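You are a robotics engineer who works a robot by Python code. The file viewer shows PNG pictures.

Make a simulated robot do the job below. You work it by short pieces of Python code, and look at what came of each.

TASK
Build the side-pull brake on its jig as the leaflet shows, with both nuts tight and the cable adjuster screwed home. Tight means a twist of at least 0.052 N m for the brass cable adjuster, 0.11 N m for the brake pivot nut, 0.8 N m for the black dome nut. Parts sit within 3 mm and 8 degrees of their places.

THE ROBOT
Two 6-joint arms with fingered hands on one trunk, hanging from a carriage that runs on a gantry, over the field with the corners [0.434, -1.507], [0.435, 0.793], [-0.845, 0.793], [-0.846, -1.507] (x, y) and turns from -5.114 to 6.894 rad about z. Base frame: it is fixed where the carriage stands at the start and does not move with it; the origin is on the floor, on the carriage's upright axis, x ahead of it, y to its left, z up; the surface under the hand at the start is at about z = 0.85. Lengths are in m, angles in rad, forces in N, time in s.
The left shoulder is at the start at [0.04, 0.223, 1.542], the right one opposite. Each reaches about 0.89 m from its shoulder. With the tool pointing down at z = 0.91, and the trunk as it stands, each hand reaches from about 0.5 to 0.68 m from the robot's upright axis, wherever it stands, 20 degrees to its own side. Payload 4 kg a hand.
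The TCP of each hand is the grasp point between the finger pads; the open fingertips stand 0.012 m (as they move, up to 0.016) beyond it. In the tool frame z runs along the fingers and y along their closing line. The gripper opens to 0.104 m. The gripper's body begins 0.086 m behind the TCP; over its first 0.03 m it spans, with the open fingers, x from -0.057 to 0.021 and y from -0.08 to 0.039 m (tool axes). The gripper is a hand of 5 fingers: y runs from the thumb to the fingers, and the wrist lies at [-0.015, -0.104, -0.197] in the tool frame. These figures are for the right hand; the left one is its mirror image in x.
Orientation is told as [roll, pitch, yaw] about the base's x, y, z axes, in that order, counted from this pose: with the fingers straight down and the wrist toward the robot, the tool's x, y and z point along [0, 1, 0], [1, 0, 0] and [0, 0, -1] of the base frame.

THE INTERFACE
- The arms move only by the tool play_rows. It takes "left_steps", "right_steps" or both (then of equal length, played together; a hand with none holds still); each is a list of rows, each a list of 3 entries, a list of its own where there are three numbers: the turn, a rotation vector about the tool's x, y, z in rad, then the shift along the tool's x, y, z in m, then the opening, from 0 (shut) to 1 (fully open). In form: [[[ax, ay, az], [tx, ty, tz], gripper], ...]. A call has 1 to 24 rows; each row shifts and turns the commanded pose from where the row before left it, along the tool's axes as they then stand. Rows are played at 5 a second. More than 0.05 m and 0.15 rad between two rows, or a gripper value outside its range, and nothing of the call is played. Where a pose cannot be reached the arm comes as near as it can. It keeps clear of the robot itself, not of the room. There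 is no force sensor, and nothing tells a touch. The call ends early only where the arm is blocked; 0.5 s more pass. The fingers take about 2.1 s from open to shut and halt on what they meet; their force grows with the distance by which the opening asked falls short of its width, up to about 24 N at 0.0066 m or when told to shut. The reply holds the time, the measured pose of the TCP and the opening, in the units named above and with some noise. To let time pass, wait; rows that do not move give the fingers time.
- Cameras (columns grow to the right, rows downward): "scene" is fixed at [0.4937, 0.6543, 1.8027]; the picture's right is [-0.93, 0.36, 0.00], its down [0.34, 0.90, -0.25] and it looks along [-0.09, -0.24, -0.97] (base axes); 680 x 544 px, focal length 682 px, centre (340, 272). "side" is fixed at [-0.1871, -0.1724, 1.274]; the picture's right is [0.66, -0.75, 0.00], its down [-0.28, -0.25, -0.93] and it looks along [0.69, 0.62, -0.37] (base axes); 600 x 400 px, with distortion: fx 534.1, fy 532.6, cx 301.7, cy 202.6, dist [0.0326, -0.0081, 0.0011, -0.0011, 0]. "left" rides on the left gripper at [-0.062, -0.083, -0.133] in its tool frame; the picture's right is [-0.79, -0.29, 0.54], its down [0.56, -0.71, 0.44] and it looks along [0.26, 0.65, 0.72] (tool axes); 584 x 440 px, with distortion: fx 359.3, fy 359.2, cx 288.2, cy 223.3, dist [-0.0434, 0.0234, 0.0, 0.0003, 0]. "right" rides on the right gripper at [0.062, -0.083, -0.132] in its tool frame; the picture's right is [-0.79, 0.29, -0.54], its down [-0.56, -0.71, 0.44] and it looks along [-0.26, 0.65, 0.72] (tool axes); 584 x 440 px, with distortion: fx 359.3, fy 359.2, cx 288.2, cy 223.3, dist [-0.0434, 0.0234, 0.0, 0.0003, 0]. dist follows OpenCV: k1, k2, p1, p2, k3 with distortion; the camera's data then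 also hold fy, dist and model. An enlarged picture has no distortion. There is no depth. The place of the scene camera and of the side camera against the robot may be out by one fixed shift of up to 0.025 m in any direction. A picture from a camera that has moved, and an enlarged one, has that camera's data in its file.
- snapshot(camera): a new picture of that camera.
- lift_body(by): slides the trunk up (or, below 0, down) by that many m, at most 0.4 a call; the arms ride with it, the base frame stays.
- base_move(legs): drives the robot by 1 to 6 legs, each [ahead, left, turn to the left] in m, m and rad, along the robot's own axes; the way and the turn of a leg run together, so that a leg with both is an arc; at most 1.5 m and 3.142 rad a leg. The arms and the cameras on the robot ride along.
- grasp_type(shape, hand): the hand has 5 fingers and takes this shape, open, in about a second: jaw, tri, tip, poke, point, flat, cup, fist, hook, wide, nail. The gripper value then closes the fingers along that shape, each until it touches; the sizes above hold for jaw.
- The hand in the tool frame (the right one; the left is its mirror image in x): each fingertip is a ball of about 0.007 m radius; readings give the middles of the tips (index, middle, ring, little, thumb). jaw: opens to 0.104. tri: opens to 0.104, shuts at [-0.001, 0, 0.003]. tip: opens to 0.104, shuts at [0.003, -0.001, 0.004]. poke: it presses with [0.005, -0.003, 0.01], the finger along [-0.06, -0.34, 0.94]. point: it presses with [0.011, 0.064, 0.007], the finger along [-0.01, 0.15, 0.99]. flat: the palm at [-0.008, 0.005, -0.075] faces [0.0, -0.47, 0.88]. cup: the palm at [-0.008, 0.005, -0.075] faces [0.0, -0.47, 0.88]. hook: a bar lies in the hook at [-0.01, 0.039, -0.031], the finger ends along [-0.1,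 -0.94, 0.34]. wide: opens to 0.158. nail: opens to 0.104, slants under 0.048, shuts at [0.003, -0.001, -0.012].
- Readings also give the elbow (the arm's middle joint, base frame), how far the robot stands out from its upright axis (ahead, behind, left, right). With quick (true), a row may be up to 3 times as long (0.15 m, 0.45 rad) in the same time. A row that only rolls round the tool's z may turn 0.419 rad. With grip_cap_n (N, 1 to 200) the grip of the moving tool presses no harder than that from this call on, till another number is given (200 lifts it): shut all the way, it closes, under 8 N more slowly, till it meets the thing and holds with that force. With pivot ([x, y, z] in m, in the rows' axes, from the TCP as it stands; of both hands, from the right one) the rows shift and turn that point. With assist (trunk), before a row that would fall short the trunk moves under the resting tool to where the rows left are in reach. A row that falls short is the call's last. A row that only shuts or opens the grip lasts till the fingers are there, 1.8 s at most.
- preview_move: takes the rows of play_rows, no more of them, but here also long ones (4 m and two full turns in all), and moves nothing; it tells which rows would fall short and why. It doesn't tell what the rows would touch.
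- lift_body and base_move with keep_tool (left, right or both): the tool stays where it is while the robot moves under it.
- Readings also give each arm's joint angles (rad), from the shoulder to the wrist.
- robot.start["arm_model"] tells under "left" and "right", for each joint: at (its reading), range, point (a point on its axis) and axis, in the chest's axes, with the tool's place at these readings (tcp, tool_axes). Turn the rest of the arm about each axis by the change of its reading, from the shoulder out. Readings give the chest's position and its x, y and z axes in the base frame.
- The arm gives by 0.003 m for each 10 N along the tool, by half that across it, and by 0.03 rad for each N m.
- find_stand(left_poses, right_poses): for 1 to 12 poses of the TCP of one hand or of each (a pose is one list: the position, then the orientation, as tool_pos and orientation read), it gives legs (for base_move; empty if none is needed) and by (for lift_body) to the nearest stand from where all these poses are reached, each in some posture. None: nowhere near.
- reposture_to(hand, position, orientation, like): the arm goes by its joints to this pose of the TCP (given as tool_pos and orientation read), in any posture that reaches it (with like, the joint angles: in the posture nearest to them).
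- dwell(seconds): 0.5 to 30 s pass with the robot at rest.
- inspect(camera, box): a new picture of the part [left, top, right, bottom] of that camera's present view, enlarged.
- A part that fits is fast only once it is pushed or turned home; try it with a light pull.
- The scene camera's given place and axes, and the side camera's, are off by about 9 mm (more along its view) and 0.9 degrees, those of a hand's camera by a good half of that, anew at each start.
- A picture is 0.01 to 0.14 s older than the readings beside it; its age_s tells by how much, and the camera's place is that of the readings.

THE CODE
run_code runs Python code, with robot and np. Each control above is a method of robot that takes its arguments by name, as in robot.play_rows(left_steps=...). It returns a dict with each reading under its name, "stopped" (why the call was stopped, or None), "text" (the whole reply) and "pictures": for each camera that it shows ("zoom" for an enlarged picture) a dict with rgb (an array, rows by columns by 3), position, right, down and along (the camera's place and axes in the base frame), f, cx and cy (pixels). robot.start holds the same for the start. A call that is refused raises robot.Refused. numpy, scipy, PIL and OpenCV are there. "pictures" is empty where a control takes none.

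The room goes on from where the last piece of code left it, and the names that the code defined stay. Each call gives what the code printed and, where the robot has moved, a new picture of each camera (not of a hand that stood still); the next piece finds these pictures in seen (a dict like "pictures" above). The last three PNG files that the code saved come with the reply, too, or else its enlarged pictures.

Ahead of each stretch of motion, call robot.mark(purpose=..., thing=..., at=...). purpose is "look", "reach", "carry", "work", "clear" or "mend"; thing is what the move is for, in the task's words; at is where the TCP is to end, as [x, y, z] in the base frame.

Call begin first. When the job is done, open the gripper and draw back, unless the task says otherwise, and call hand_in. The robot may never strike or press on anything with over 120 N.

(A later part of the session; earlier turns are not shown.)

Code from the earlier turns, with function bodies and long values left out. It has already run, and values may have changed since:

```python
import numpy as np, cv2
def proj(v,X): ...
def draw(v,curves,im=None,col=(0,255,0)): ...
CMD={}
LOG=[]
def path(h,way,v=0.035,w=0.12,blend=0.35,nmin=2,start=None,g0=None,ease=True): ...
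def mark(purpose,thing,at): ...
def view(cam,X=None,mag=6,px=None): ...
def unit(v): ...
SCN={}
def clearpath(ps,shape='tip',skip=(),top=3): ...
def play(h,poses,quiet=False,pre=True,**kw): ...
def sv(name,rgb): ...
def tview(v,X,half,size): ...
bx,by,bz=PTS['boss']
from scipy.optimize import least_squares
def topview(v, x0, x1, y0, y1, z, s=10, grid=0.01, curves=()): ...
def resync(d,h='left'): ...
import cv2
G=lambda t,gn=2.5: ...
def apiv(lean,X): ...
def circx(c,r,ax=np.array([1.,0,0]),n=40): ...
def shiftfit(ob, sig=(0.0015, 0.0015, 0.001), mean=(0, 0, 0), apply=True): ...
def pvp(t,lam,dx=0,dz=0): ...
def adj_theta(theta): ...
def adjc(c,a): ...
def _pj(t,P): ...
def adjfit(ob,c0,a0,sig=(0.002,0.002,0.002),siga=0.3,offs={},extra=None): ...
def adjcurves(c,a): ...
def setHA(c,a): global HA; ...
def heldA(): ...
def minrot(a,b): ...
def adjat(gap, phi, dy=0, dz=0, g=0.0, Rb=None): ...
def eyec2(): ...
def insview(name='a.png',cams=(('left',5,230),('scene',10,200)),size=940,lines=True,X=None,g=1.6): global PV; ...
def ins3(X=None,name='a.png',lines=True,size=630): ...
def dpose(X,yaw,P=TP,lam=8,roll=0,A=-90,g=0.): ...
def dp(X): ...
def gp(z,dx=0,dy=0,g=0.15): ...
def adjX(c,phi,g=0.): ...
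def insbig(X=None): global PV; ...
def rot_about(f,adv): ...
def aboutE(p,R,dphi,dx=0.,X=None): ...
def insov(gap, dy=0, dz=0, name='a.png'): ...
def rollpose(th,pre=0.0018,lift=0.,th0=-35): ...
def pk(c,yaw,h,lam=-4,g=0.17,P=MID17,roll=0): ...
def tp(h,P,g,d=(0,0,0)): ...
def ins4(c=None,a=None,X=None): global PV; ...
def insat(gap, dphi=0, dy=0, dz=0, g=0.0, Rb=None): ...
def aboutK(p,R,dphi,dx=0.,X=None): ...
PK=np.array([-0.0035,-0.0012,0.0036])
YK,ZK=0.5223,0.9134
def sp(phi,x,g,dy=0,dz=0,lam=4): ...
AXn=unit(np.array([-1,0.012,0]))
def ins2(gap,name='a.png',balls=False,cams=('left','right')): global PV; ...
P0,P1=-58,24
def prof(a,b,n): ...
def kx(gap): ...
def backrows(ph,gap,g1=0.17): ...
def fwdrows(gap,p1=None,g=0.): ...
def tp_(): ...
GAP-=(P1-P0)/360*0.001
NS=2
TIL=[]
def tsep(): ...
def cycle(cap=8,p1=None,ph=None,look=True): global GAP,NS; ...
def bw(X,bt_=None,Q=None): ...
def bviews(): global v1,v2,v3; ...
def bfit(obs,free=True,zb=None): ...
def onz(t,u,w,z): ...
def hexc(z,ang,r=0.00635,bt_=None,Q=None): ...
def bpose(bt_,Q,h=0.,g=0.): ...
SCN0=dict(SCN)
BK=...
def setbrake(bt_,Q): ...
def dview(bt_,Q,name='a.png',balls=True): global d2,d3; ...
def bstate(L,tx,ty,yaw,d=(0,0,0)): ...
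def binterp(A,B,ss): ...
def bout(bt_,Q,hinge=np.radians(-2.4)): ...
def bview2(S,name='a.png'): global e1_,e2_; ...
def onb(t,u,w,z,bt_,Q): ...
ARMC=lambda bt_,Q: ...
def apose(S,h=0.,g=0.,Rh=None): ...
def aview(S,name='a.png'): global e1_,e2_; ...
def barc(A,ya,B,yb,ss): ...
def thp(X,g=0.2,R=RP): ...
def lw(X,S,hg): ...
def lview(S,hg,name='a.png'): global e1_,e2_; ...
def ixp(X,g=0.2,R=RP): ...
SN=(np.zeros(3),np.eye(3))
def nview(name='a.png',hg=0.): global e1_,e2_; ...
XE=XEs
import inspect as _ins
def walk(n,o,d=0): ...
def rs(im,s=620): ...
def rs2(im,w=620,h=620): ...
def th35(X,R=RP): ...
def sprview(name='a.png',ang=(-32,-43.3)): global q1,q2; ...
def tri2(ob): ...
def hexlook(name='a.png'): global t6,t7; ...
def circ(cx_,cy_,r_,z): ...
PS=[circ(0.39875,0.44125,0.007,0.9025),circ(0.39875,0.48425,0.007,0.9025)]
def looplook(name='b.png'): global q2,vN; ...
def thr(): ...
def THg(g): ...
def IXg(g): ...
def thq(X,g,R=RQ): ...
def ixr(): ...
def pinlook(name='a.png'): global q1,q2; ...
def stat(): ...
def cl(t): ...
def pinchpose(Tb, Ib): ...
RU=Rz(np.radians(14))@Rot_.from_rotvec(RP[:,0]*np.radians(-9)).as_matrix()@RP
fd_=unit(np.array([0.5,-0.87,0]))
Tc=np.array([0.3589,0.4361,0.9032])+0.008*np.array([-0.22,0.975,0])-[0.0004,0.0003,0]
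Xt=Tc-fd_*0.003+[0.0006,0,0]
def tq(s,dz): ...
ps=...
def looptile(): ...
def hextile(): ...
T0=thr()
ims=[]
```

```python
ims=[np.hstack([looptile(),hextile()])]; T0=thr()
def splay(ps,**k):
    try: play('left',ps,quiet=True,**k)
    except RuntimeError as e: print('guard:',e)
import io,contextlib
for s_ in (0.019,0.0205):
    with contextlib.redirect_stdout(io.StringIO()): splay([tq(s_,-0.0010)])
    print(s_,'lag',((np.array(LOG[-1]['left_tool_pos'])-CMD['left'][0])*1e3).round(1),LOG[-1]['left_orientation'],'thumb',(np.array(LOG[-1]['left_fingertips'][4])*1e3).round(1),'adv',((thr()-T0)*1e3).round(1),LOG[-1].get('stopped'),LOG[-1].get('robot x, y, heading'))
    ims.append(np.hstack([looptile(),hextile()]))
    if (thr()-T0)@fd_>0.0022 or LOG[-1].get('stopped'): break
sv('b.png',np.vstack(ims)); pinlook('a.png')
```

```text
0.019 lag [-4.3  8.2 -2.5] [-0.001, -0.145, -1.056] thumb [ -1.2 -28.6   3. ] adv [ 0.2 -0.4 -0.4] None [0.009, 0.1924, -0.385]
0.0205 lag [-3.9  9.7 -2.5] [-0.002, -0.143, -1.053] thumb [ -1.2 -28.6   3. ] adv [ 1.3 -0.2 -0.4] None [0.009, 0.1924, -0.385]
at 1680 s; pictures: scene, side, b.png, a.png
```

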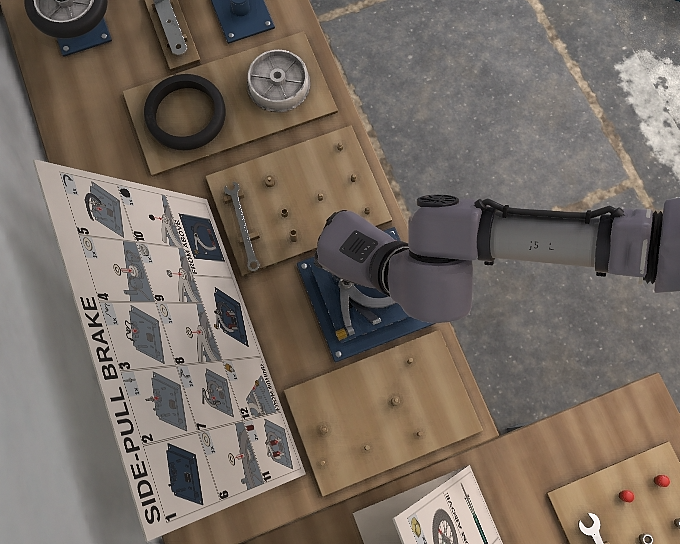

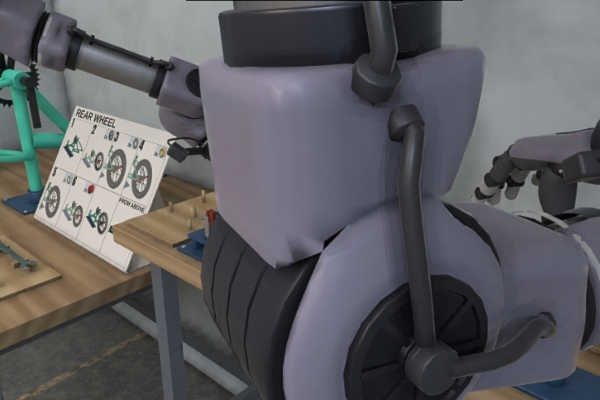

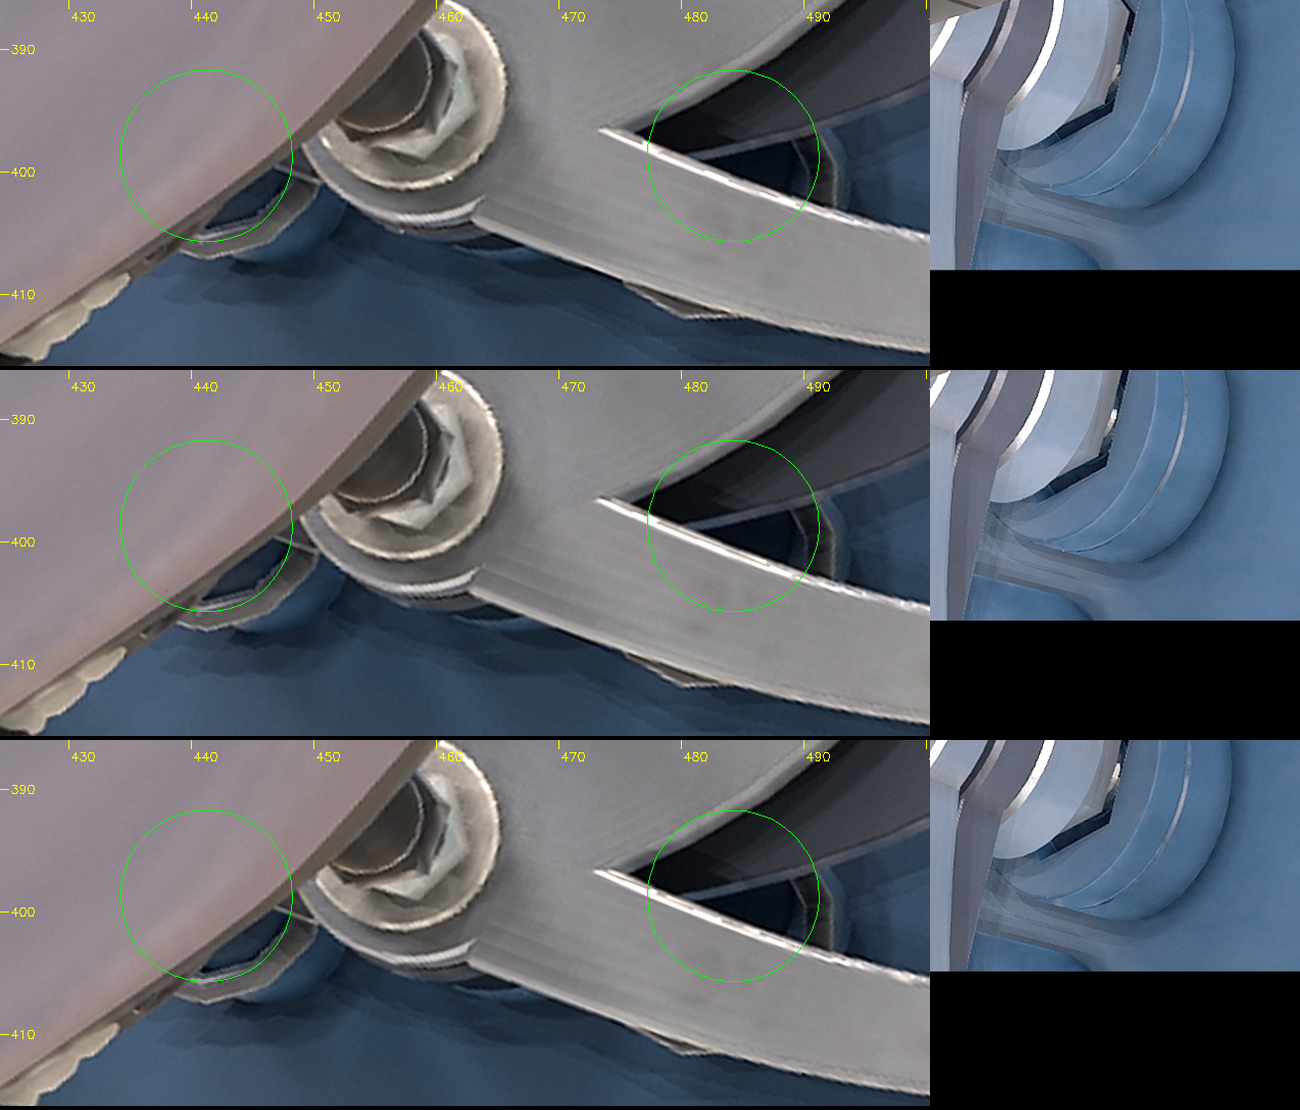

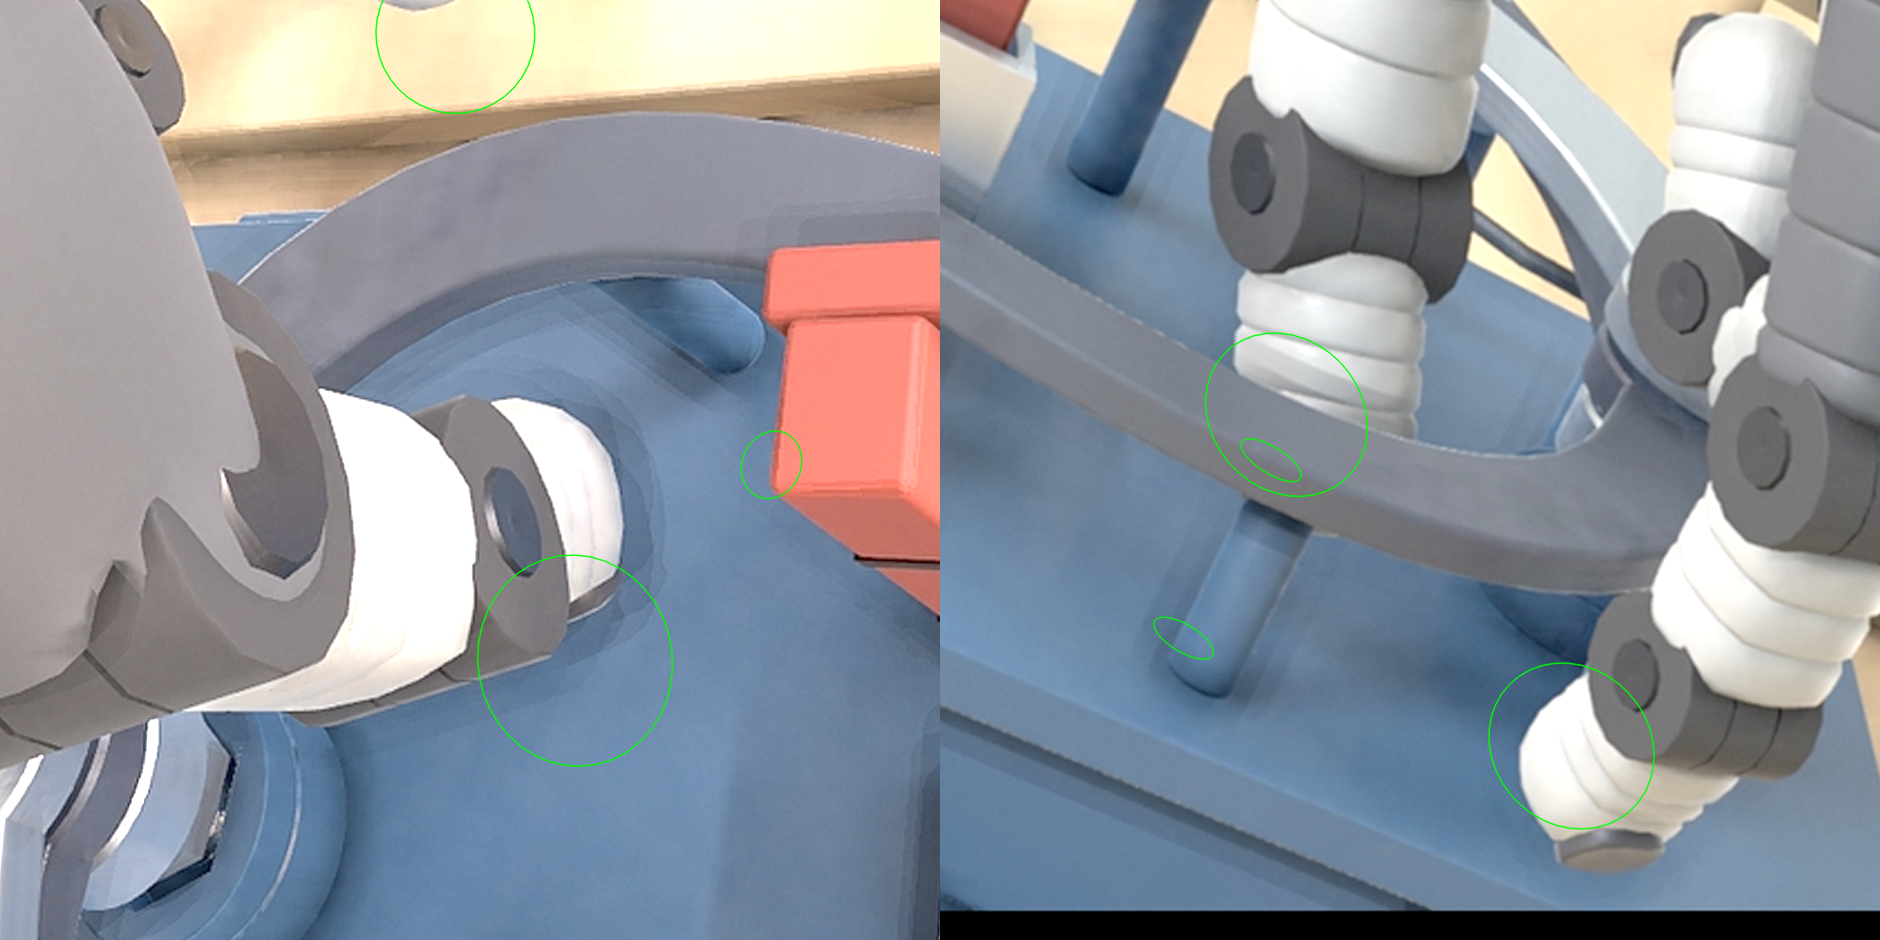

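```python
def looptile2():
    v=view('scene',[0.403,0.462,0.905],10); z=0.904
    return rs2(topview(cl(v),0.392,0.416,by-0.030,by+0.036,z,20,curves=[np.c_[c_[:,:2],np.full(80,z)] for c_ in PS]),1320,480)
ims=[looptile2()]
r_=robot.dwell(seconds=4); print(r_['time_s'],r_['left_tool_pos'],(np.array(r_['left_tool_pos'])-CMD['left'][0]).round(4),r_['left_fingertips'][4])
ims.append(looptile2()); sv('b.png',np.vstack(ims))
```

```text
1683.9 [0.375, 0.4157, 0.9062] [-0.0035  0.0096 -0.0029] [-0.0001, -0.0269, 0.0029]
at 1684 s; pictures: scene, side, b.png
```

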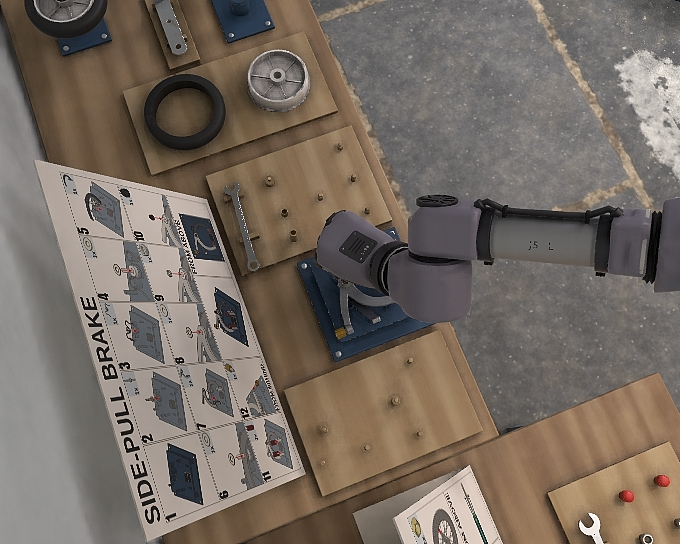

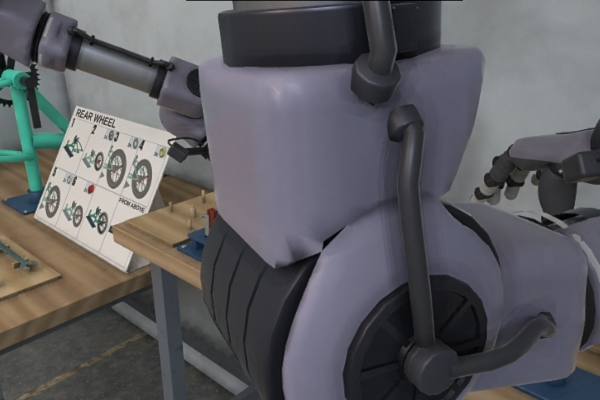

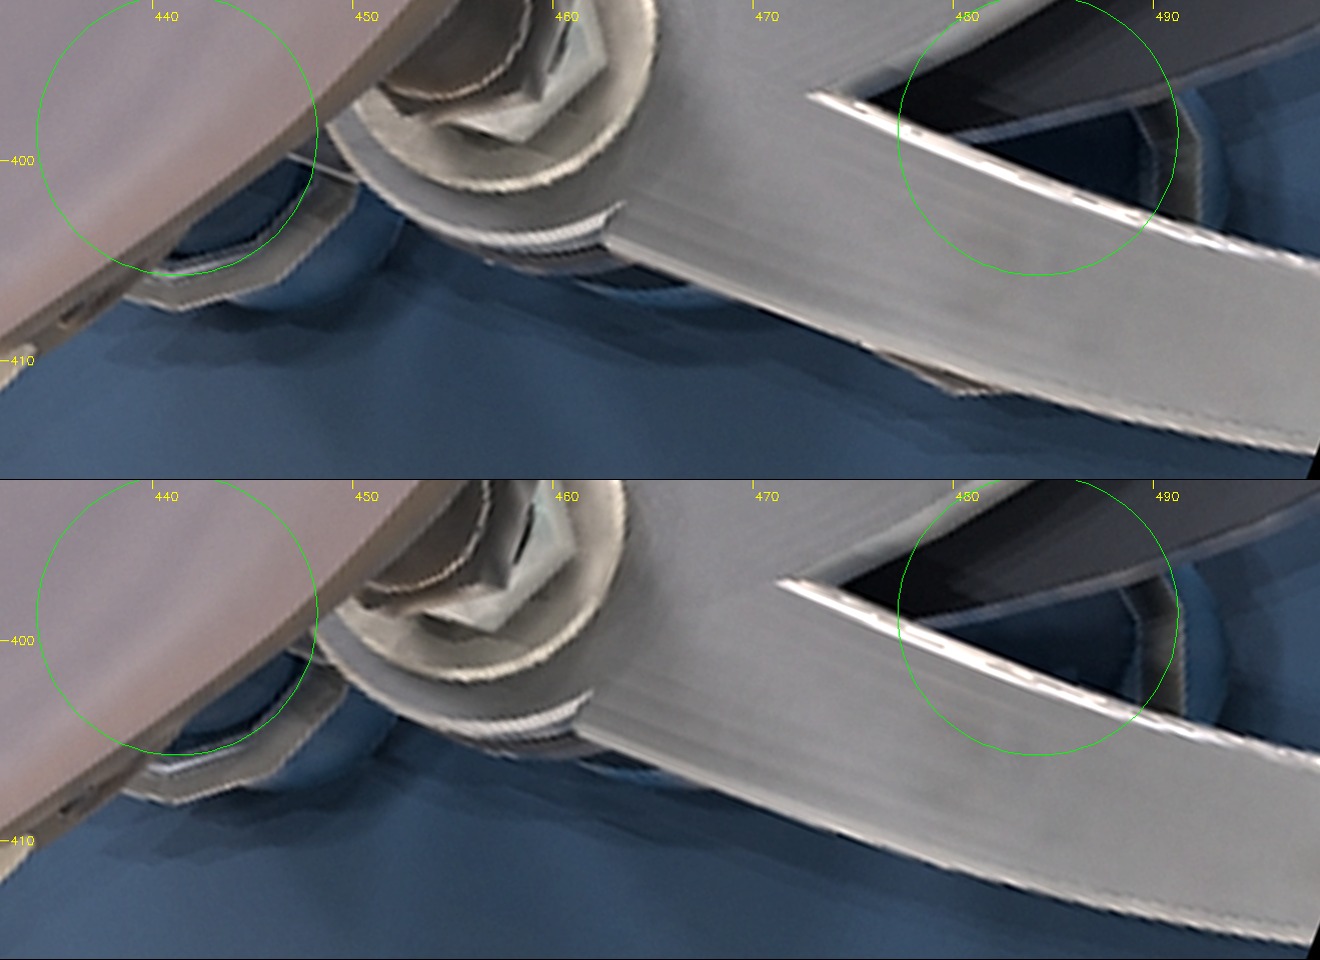

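```python
ps=[tq(s_,dz) for s_,dz in ((0.019,-0.0012),(0.0165,-0.0016),(0.014,-0.002),(0.0115,-0.0022),(0.009,-0.0022),(0.0065,-0.002),(0.004,-0.001),(0.002,0.0),(0.001,0.0005))]
mark('clear','spring',ps[-1][0])
play('left',ps,quiet=True); stat(); print(LOG[-1].get('robot x, y, heading'))
pinlook('a.png'); X=np.array([bx-0.006,by+0.001,0.896])
sv('b.png',np.vstack([looptile2(),np.hstack([draw(G(tview(view('left',X,4),X,130,660),2.0),[]),rs2(draw(G(tview(view('right',[0.317,0.455,0.9],6),np.array([0.317,0.455,0.9]),240,940),1.7),bout(*SN,0.)),660,660)])]))
```

```text
lag [0.2 0.3 0.1] [-0.003, -0.157, -1.049] w 0.0333 thumb [0.3558 0.4428 0.9041] index [0.3734 0.3977 0.91  ]
[[-8.9, 24.0, 4.5], [-1.8, -24.2, 2.8]]
[0.009, 0.1923, -0.385]
at 1686 s; pictures: scene, left, side, a.png, b.png
```

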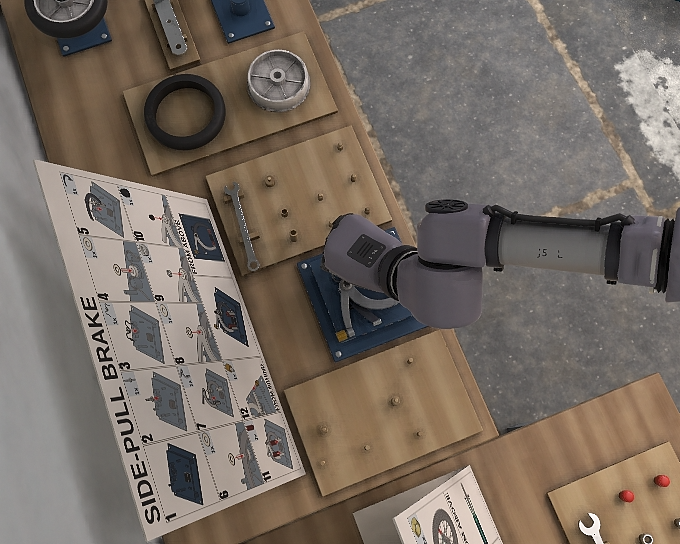

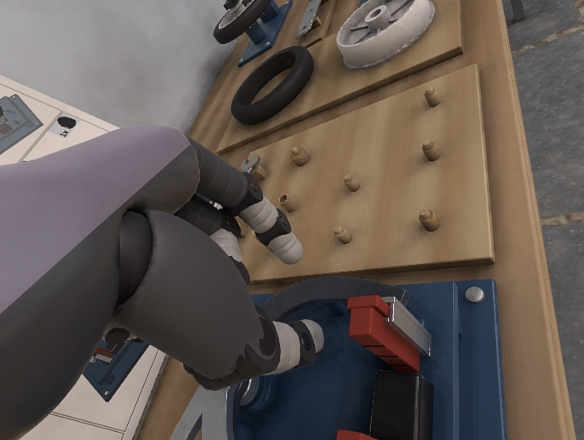

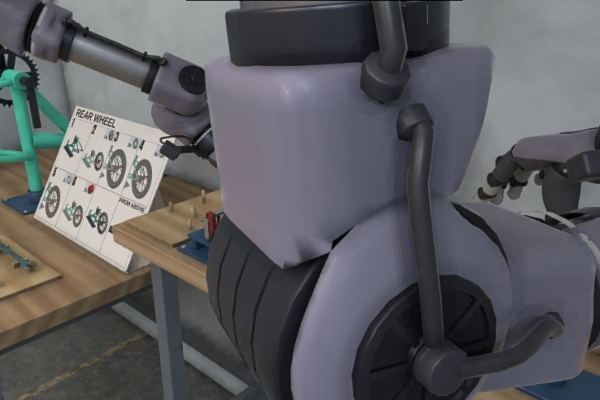

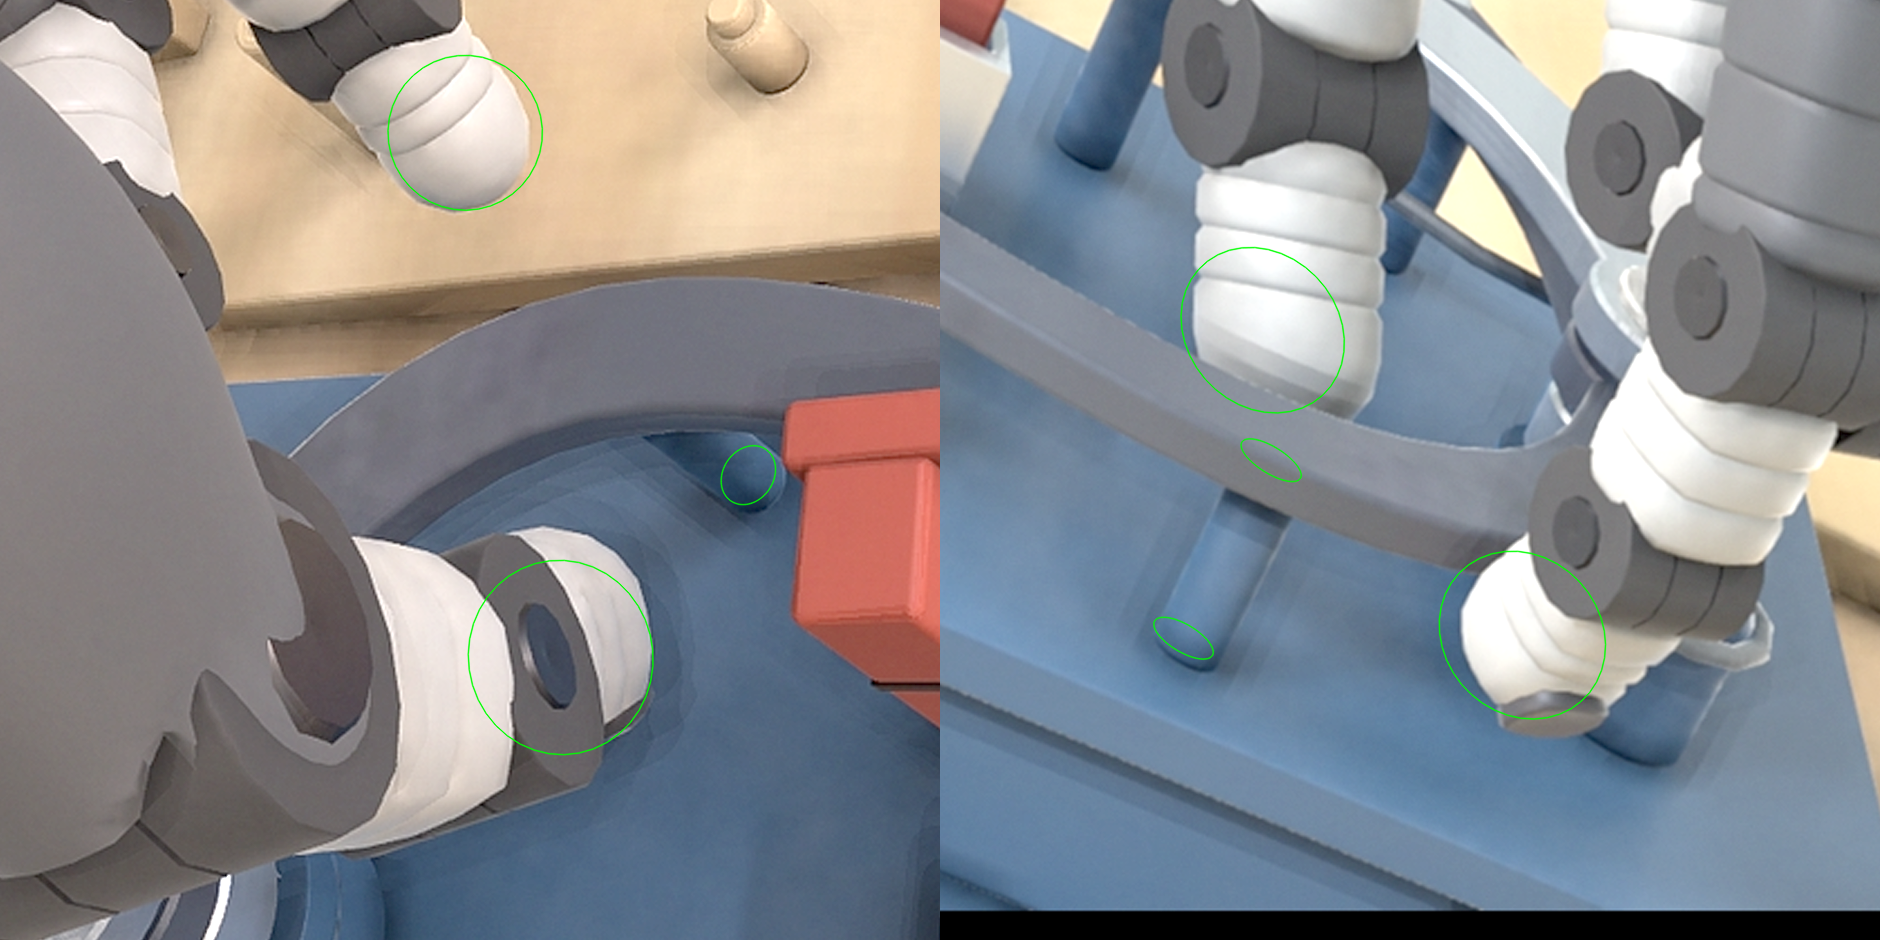

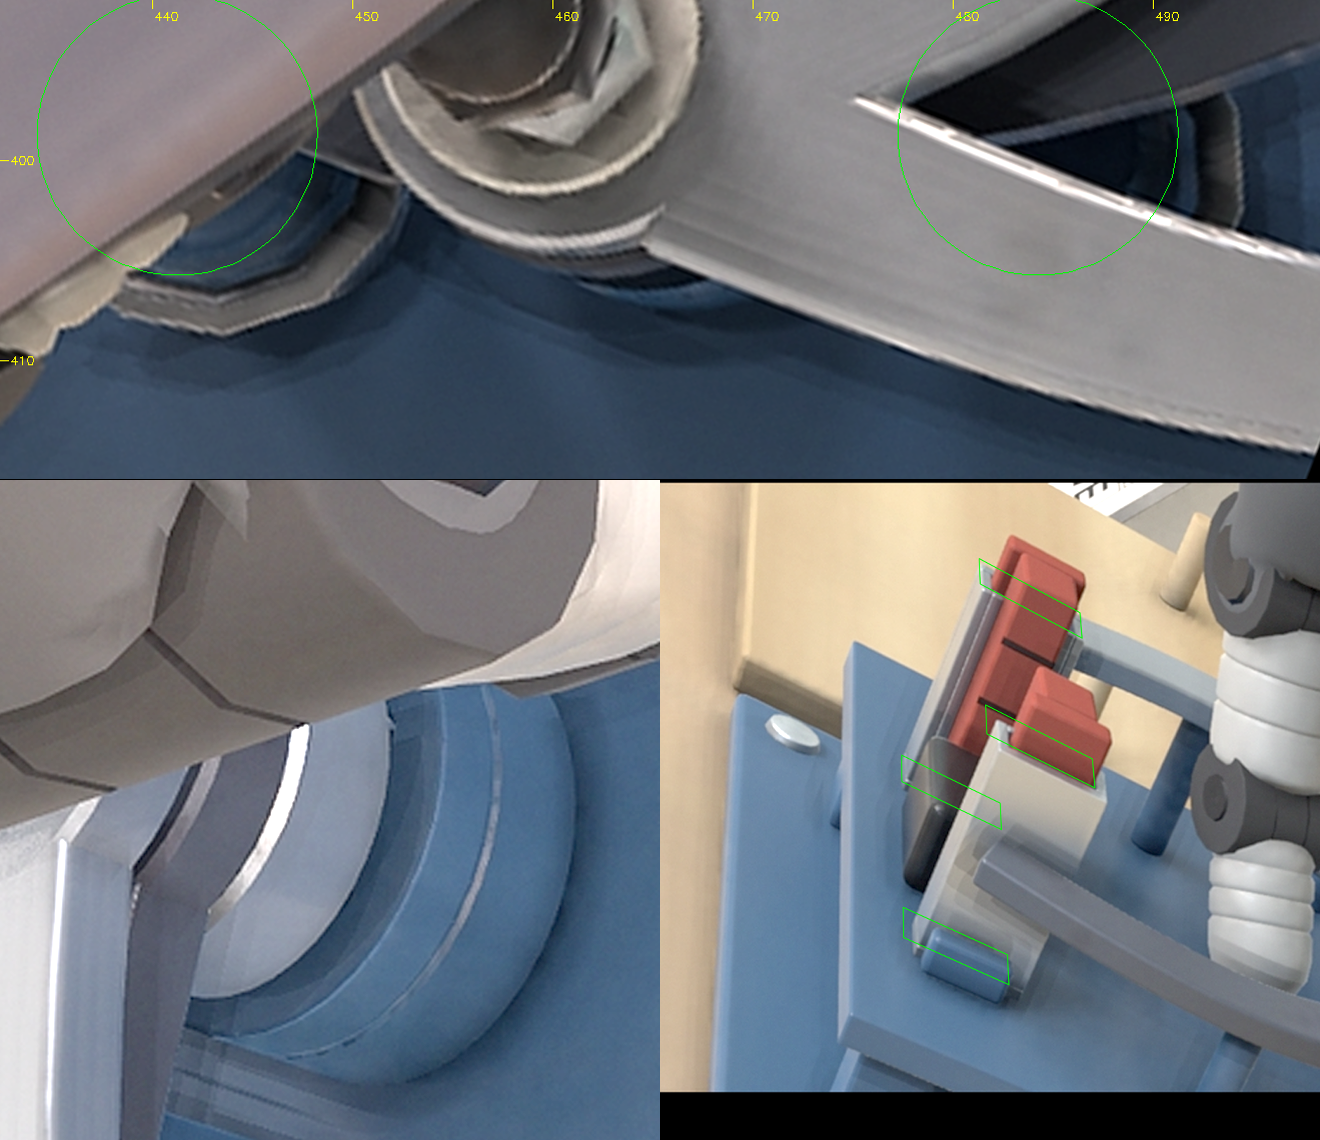

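```python
setbrake(*SN)
print(GAP,NS,P0,P1,XE,YK,ZK,PK,AXn)
pS0=sp(P0,kx(GAP),0.2); print(pS0[0].round(4)); print(pS0[1].round(3))
p0_,R0_=CMD['left']
pH=(pS0[0]-pS0[1][:,2]*0.012,pS0[1],0.2)
pm=sp(-25,kx(GAP)-0.012,0.25); pm=(pm[0]+[0,-0.012,0.052],pm[1],0.25)
ps=path('left',[(p0_+[-0.001,0.004,0.03],R0_,0.3),(p0_+[0.008,0.025,0.058],R0_,0.25),pm,(pS0[0]-pS0[1][:,2]*0.035,pS0[1],0.2),pH],v=0.02,w=0.13,g0=0.35)
print(len(ps),clearpath(ps,'tip',top=6)); print([k for k in SCN if k not in SCN0], BK)
```

```text
0.0027611111111111113 6 -58 24 [0.4185 0.5225 0.9134] 0.5223 0.9134 [-0.0035 -0.0012  0.0036] [-0.9999  0.012   0.    ]
[0.432  0.5195 0.9153]
[[ 0.935  0.348 -0.059]
 [ 0.232 -0.479  0.847]
 [ 0.267 -0.806 -0.529]]
16 [(9.9, 'thumb', 'eye', 15), (10.2, 'index', 'post4', 15), (10.9, 'index', 'lev', 15), (11.5, 'thumb', 'dk3', 0), (12.2, 'thumb', 'dk2', 0), (12.3, 'thumb', 'dk4', 0)]
[] ['dome', 'bolt', 'hub', 'hD', 'hL', 'padF', 'padB', 'lev', 'eye', 'dkt', 'dkt2', 'stub', 'dk0', 'dk1', 'dk2', 'dk3', 'dk4', 'dk5', 'dk6', 'dk7', 'lt0', 'lt1', 'lt2', 'lt3', 'lt4', 'lt5', 'lt6', 'lt7']
at 1686 s; pictures: none, as the robot has not moved
```

```python
mark('reach','brass cable adjuster',pS0[0])
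play('left',ps,quiet=True); stat()
ins2(GAP,'a.png',balls=True,cams=('left','right'))
X=XE+[0.006,0,0]; tS=tview(view('scene',X,11),X,180,940)
sv('b.png',draw(G(tS,1.6),eyec2()+adjc(XE-AXn*(GAP+0.006),AXn)[:2]))
```

```text
lag [-0.4  0.1  1.1] [0.459, 0.941, -0.944] w 0.0205 thumb [0.4258 0.5203 0.9365] index [0.4307 0.5027 0.9059]
[[-7.5, 16.2, 3.3], [0.1, -18.6, 2.3]]
at 1690 s; pictures: scene, left, side, a.png, b.png
```

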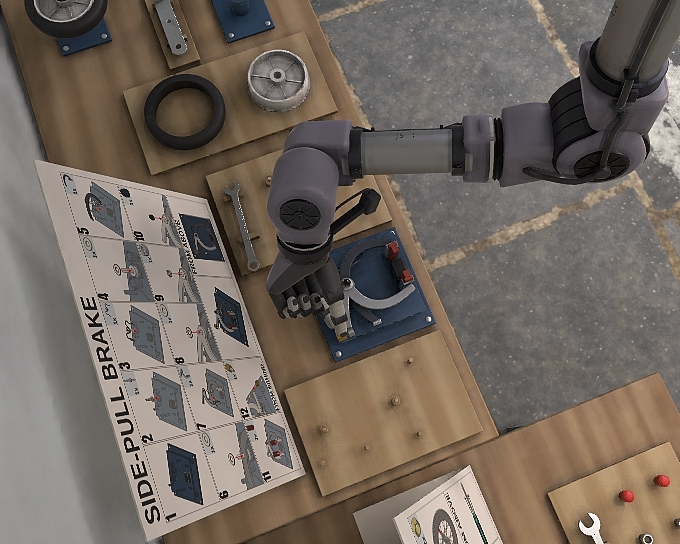

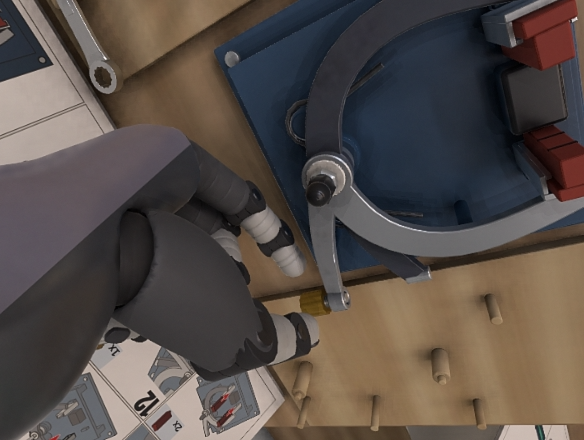

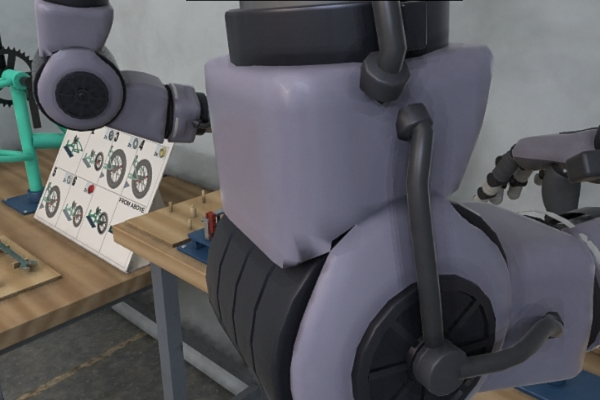

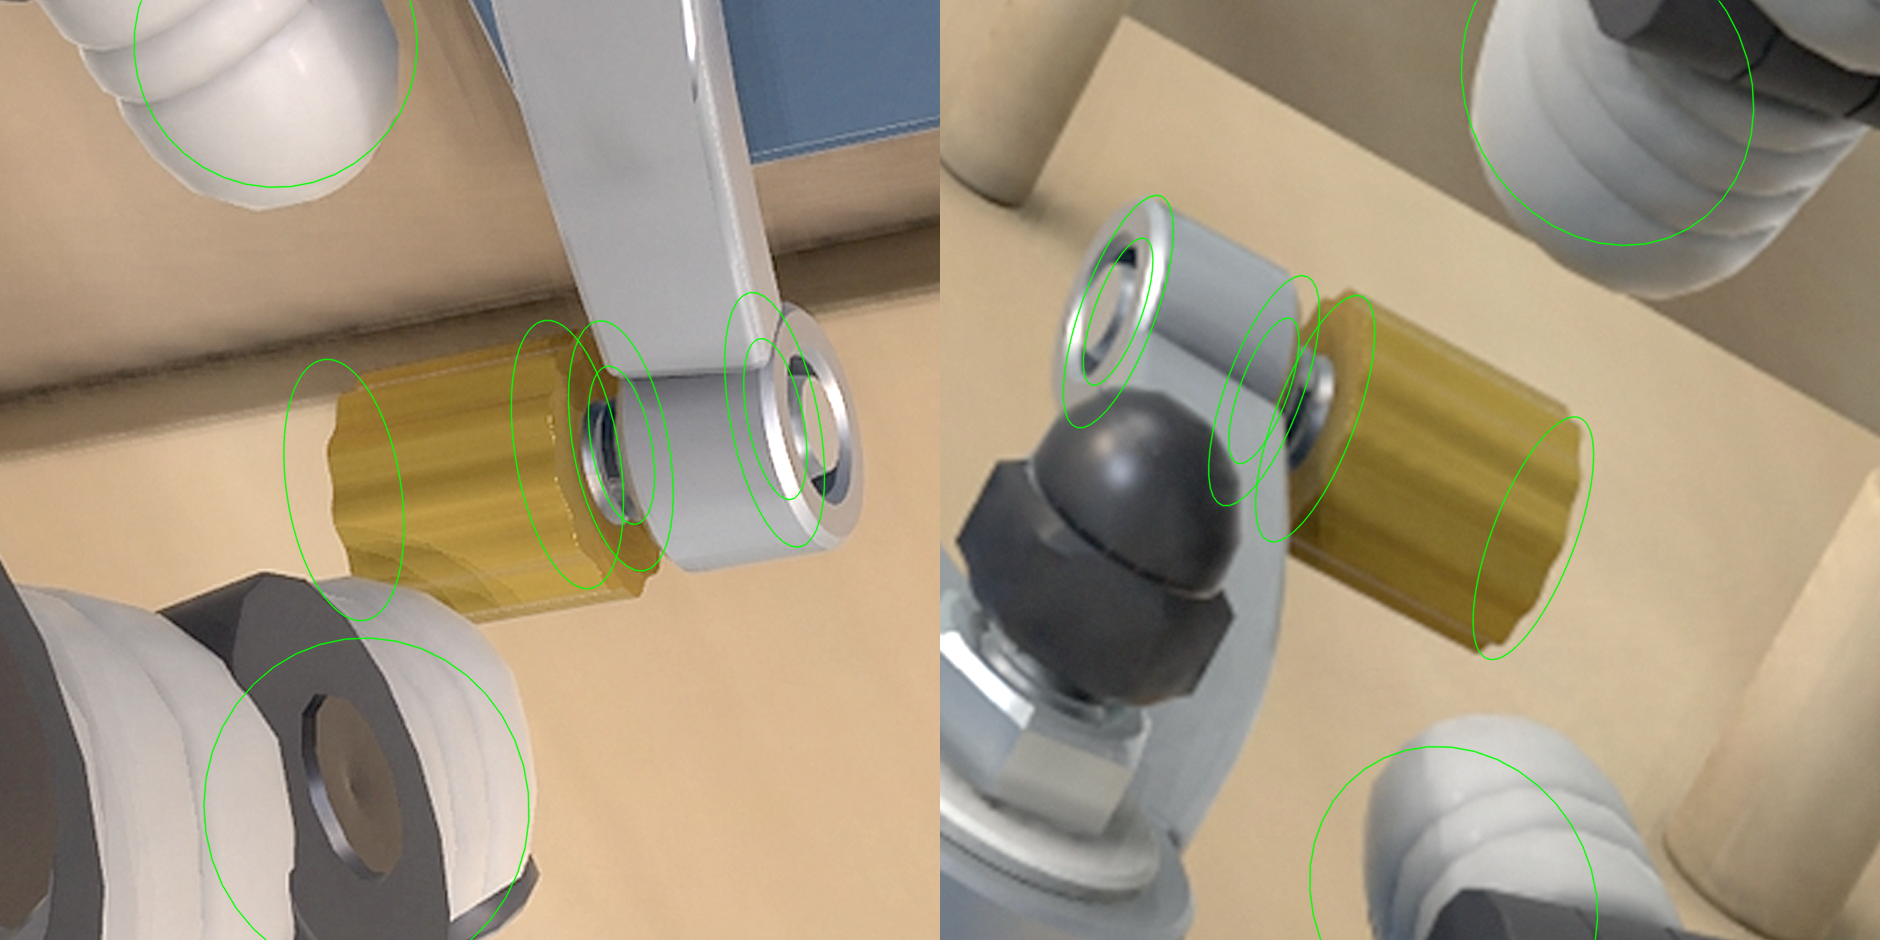

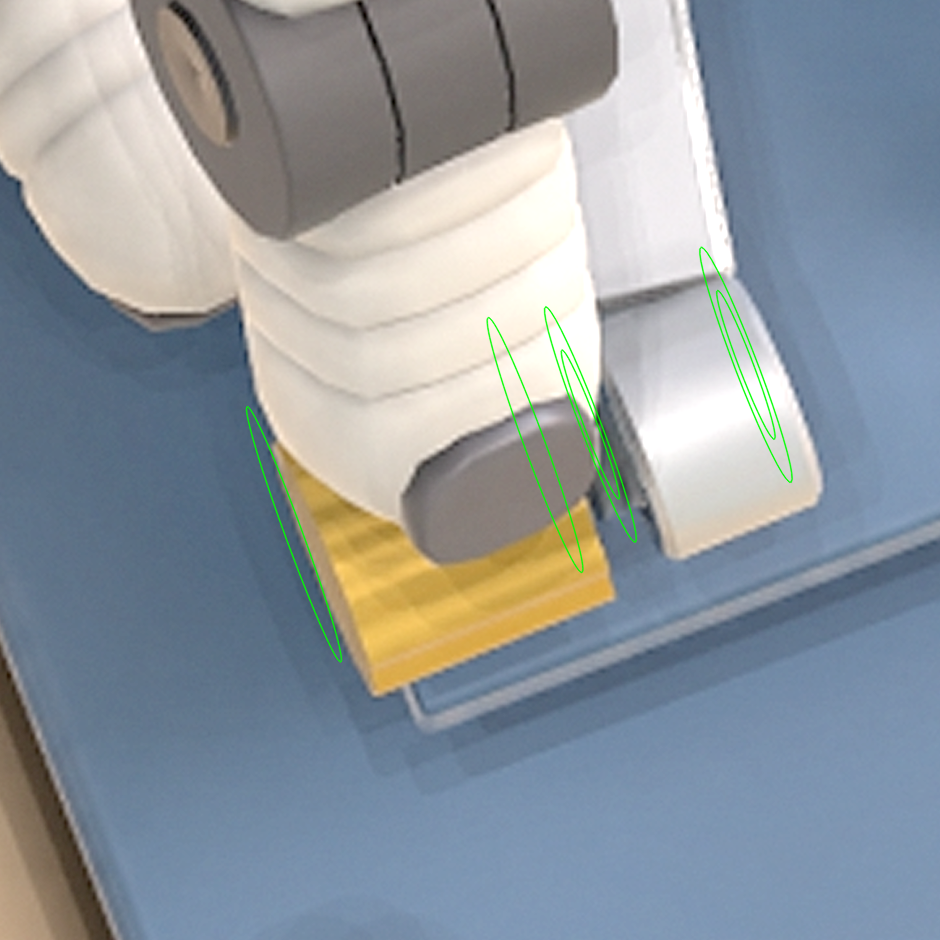

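```python
from scipy.spatial import ConvexHull
XE=np.array([0.4175,0.5228,0.9133]); YK,ZK=0.5227,0.9133; GAP=0.0027; AXn=unit(np.array([-1,-0.004,0]))
def knobC(): return XE-AXn*(GAP+0.006)
def goldfit(cam='left',size=470,show=True):
    X=XE+[0.007,0,0]; m,h_={'left':(4,170),'right':(13,180)}[cam]
    t=tview(view(cam,X,m),X,h_,size); im=cv2.GaussianBlur(t['rgb'].astype(np.float32),(0,0),1.0)
    mk=((im[...,2]<0.40*im[...,0])&(im[...,1]>0.62*im[...,0])&(im[...,0]>25)).astype(np.uint8)
    mk=cv2.morphologyEx(mk,cv2.MORPH_OPEN,np.ones((5,5),np.uint8))
    n,lab,stt,_=cv2.connectedComponentsWithStats(mk)
    if n<2: return None
    mk=(lab==1+np.argmax(stt[1:,4])).astype(np.uint8)
    pts=max(cv2.findContours(mk,cv2.RETR_EXTERNAL,cv2.CHAIN_APPROX_NONE)[0],key=len)[:,0,:].astype(float)
    c=knobC(); sc=np.linalg.norm(np.array(proj(t,c+np.array(t['right'])*0.001))-proj(t,c))
    P=np.vstack([_pj(t,circx(c+AXn*s_*0.0056,0.0058,AXn,36)) for s_ in (-1,1)]); E=ConvexHull(P).equations
    def f(o): 
        d=((pts-o)@E[:,:2].T+E[:,2]).max(1)/sc
        return np.r_[np.maximum(d,0),o/sc*0.02]
    o0=pts.mean(0)-P.mean(0); s=least_squares(f,o0); o=s.x
    fill=mk.sum()/ConvexHull(P).volume; ax=unit(np.array(proj(t,c-AXn*0.001))-proj(t,c))
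    ov=[np.asarray(q) for q in eyec2()+adjc(c,AXn)[:2]]
    pic=draw(G(t,1.6),ov).copy(); cv2.polylines(pic,[(P[ConvexHull(P).vertices]+o).astype(np.int32)],True,(255,0,0),1)
    return dict(t=t,uv=np.array(proj(t,c))+o,o=o/sc,fill=fill,pic=pic,out=float(np.maximum(s.fun[:-2],0).max()),al=float(o@ax/sc),pe=float(o@[-ax[1],ax[0]]/sc))
a_=goldfit('left'); b_=goldfit('right')
for q in (a_,b_): print(q['o'].round(2),round(q['fill'],2),round(q['out'],2),'along',round(q['al'],2),'perp',round(q['pe'],2))
d_=shiftfit([(a_['t'],knobC(),*a_['uv'])],sig=(0.003,0.0007,0.0007),mean=np.array(LOG[-1]['left_tool_pos'])-CMD['left'][0],apply=False)
sv('a.png',np.hstack([a_['pic'],b_['pic']]))
```

```text
[0.67 0.14] 0.92 0.89 along -0.64 perp -0.25
[0.6  0.66] 0.95 0.88 along 0.85 perp 0.3
hand offset [ 0.32 -0.65  0.55] res [-0.02 -0.07]
at 1690 s; pictures: a.png
```

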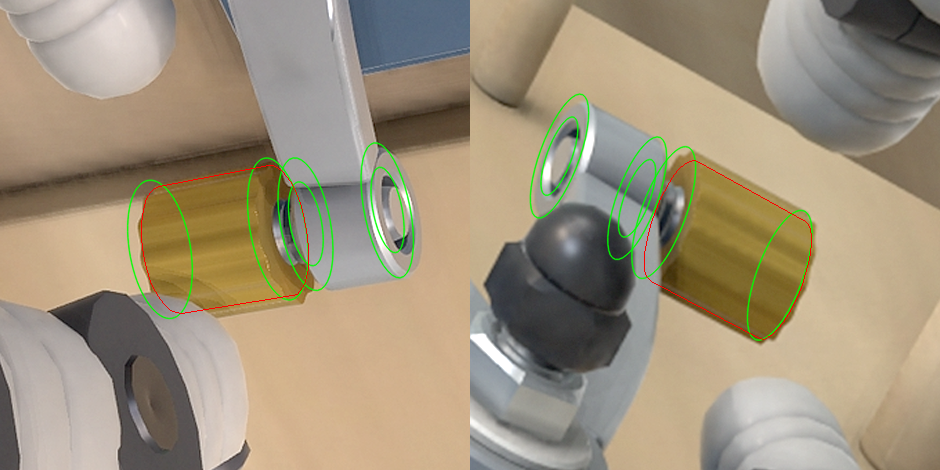

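```python
src=_ins.getsource(goldfit).replace('0.40*im','0.48*im').replace('0.0056,0.0058','0.0058,0.0061'); exec(src)
def aim(gain=1.0):
    q=goldfit('left')
    if q is None or q['fill']<0.45 or np.linalg.norm(q['o'])>3.0: print('aim doubtful',None if q is None else (q['o'],q['fill'])); return q,None
    lag=np.array(LOG[-1]['left_tool_pos'])-CMD['left'][0]
    with contextlib.redirect_stdout(io.StringIO()): d=shiftfit([(q['t'],knobC(),*q['uv'])],sig=(0.003,0.0007,0.0007),mean=lag*0.7,apply=False)
    resync(d*gain); return q,d
def turn(cap=8,p1=None):
    global GAP,NS
    p1=P1 if p1 is None else p1
    q,d=aim()
    if d is None: TIL.append(q['pic'] if q else np.zeros((470,470,3),np.uint8)); return False
    g_=LOG[-1]['left_width']/0.104
    play('left',[sp(P0,kx(GAP),0.19),sp(P0,kx(GAP),0.)],quiet=True,grip_cap_n=cap); s0=tsep()
    if not 0.0195<s0<0.027:
        print('grip doubtful',s0); TIL.append(np.vstack([q['pic'],goldfit('left')['pic']])); return False
    play('left',fwdrows(GAP,p1),quiet=True); GAP=max(0,GAP-(p1-P0)/360*0.001); NS+=1
    e=goldfit('left'); r=goldfit('right'); lag=np.array(LOG[-1]['left_tool_pos'])-CMD['left'][0]
    print(NS,LOG[-1]['time_s'],'gap',round(GAP*1e3,2),'corr',(d*1e3).round(1),'sep',round(s0*1e3,1),round(tsep()*1e3,1),'end L',None if e is None else (round(e['al'],1),round(e['pe'],1),round(e['fill'],2)),'lag',(lag*1e3).round(1))
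    X=XE+[0.006,0,0]; rp=r['pic'] if r else draw(G(tview(view('right',X,13),X,180,470),1.6),eyec2())
    TIL.append(np.vstack([q['pic'],e['pic'] if e else q['pic']*0,rp]))
    return e is not None and 0.0195<tsep()<0.027 and abs(e['al'])<2.0 and abs(e['pe'])<2.0
def swing(ph=None):
    ph=P1 if ph is None else ph; go=0.20 if tsep()>0.0205 else 0.25
    p,R=CMD['left']; f=prof(ph,P0,int(np.ceil((ph-P0)/8.4+0.9)))
    ps=[(p,R,go)]+[sp(v,kx(GAP),go if i<4 or go<0.22 else 0.19) for i,v in enumerate(f)]
    play('left',ps,quiet=True)
def show(n):
    H=max(x.shape[0] for x in TIL[-n:]); sv('a.png',np.hstack([np.vstack([x,np.zeros((H-x.shape[0],x.shape[1],3),np.uint8)]) for x in TIL[-n:]]))
q,d=aim(0.8); print((d*1e3).round(2))
mark('work','brass cable adjuster (screw it home)',sp(P1,kx(GAP),0)[0])
pS0=sp(P0,kx(GAP),0.2)
play('left',[(pS0[0]-pS0[1][:,2]*s_,pS0[1],0.2) for s_ in (0.007,0.0025,0.)],quiet=True)
ok=turn(); print(ok); show(1)
```

```text
[0.57 0.04 0.78]
7 1694.8 gap 2.47 corr [-0.7 -0.5 -0.4] sep 23.0 22.0 end L (-0.3, -1.2, np.float64(0.59)) lag [1.3 2.6 0.9]
True
at 1695 s; pictures: scene, left, side, a.png
```

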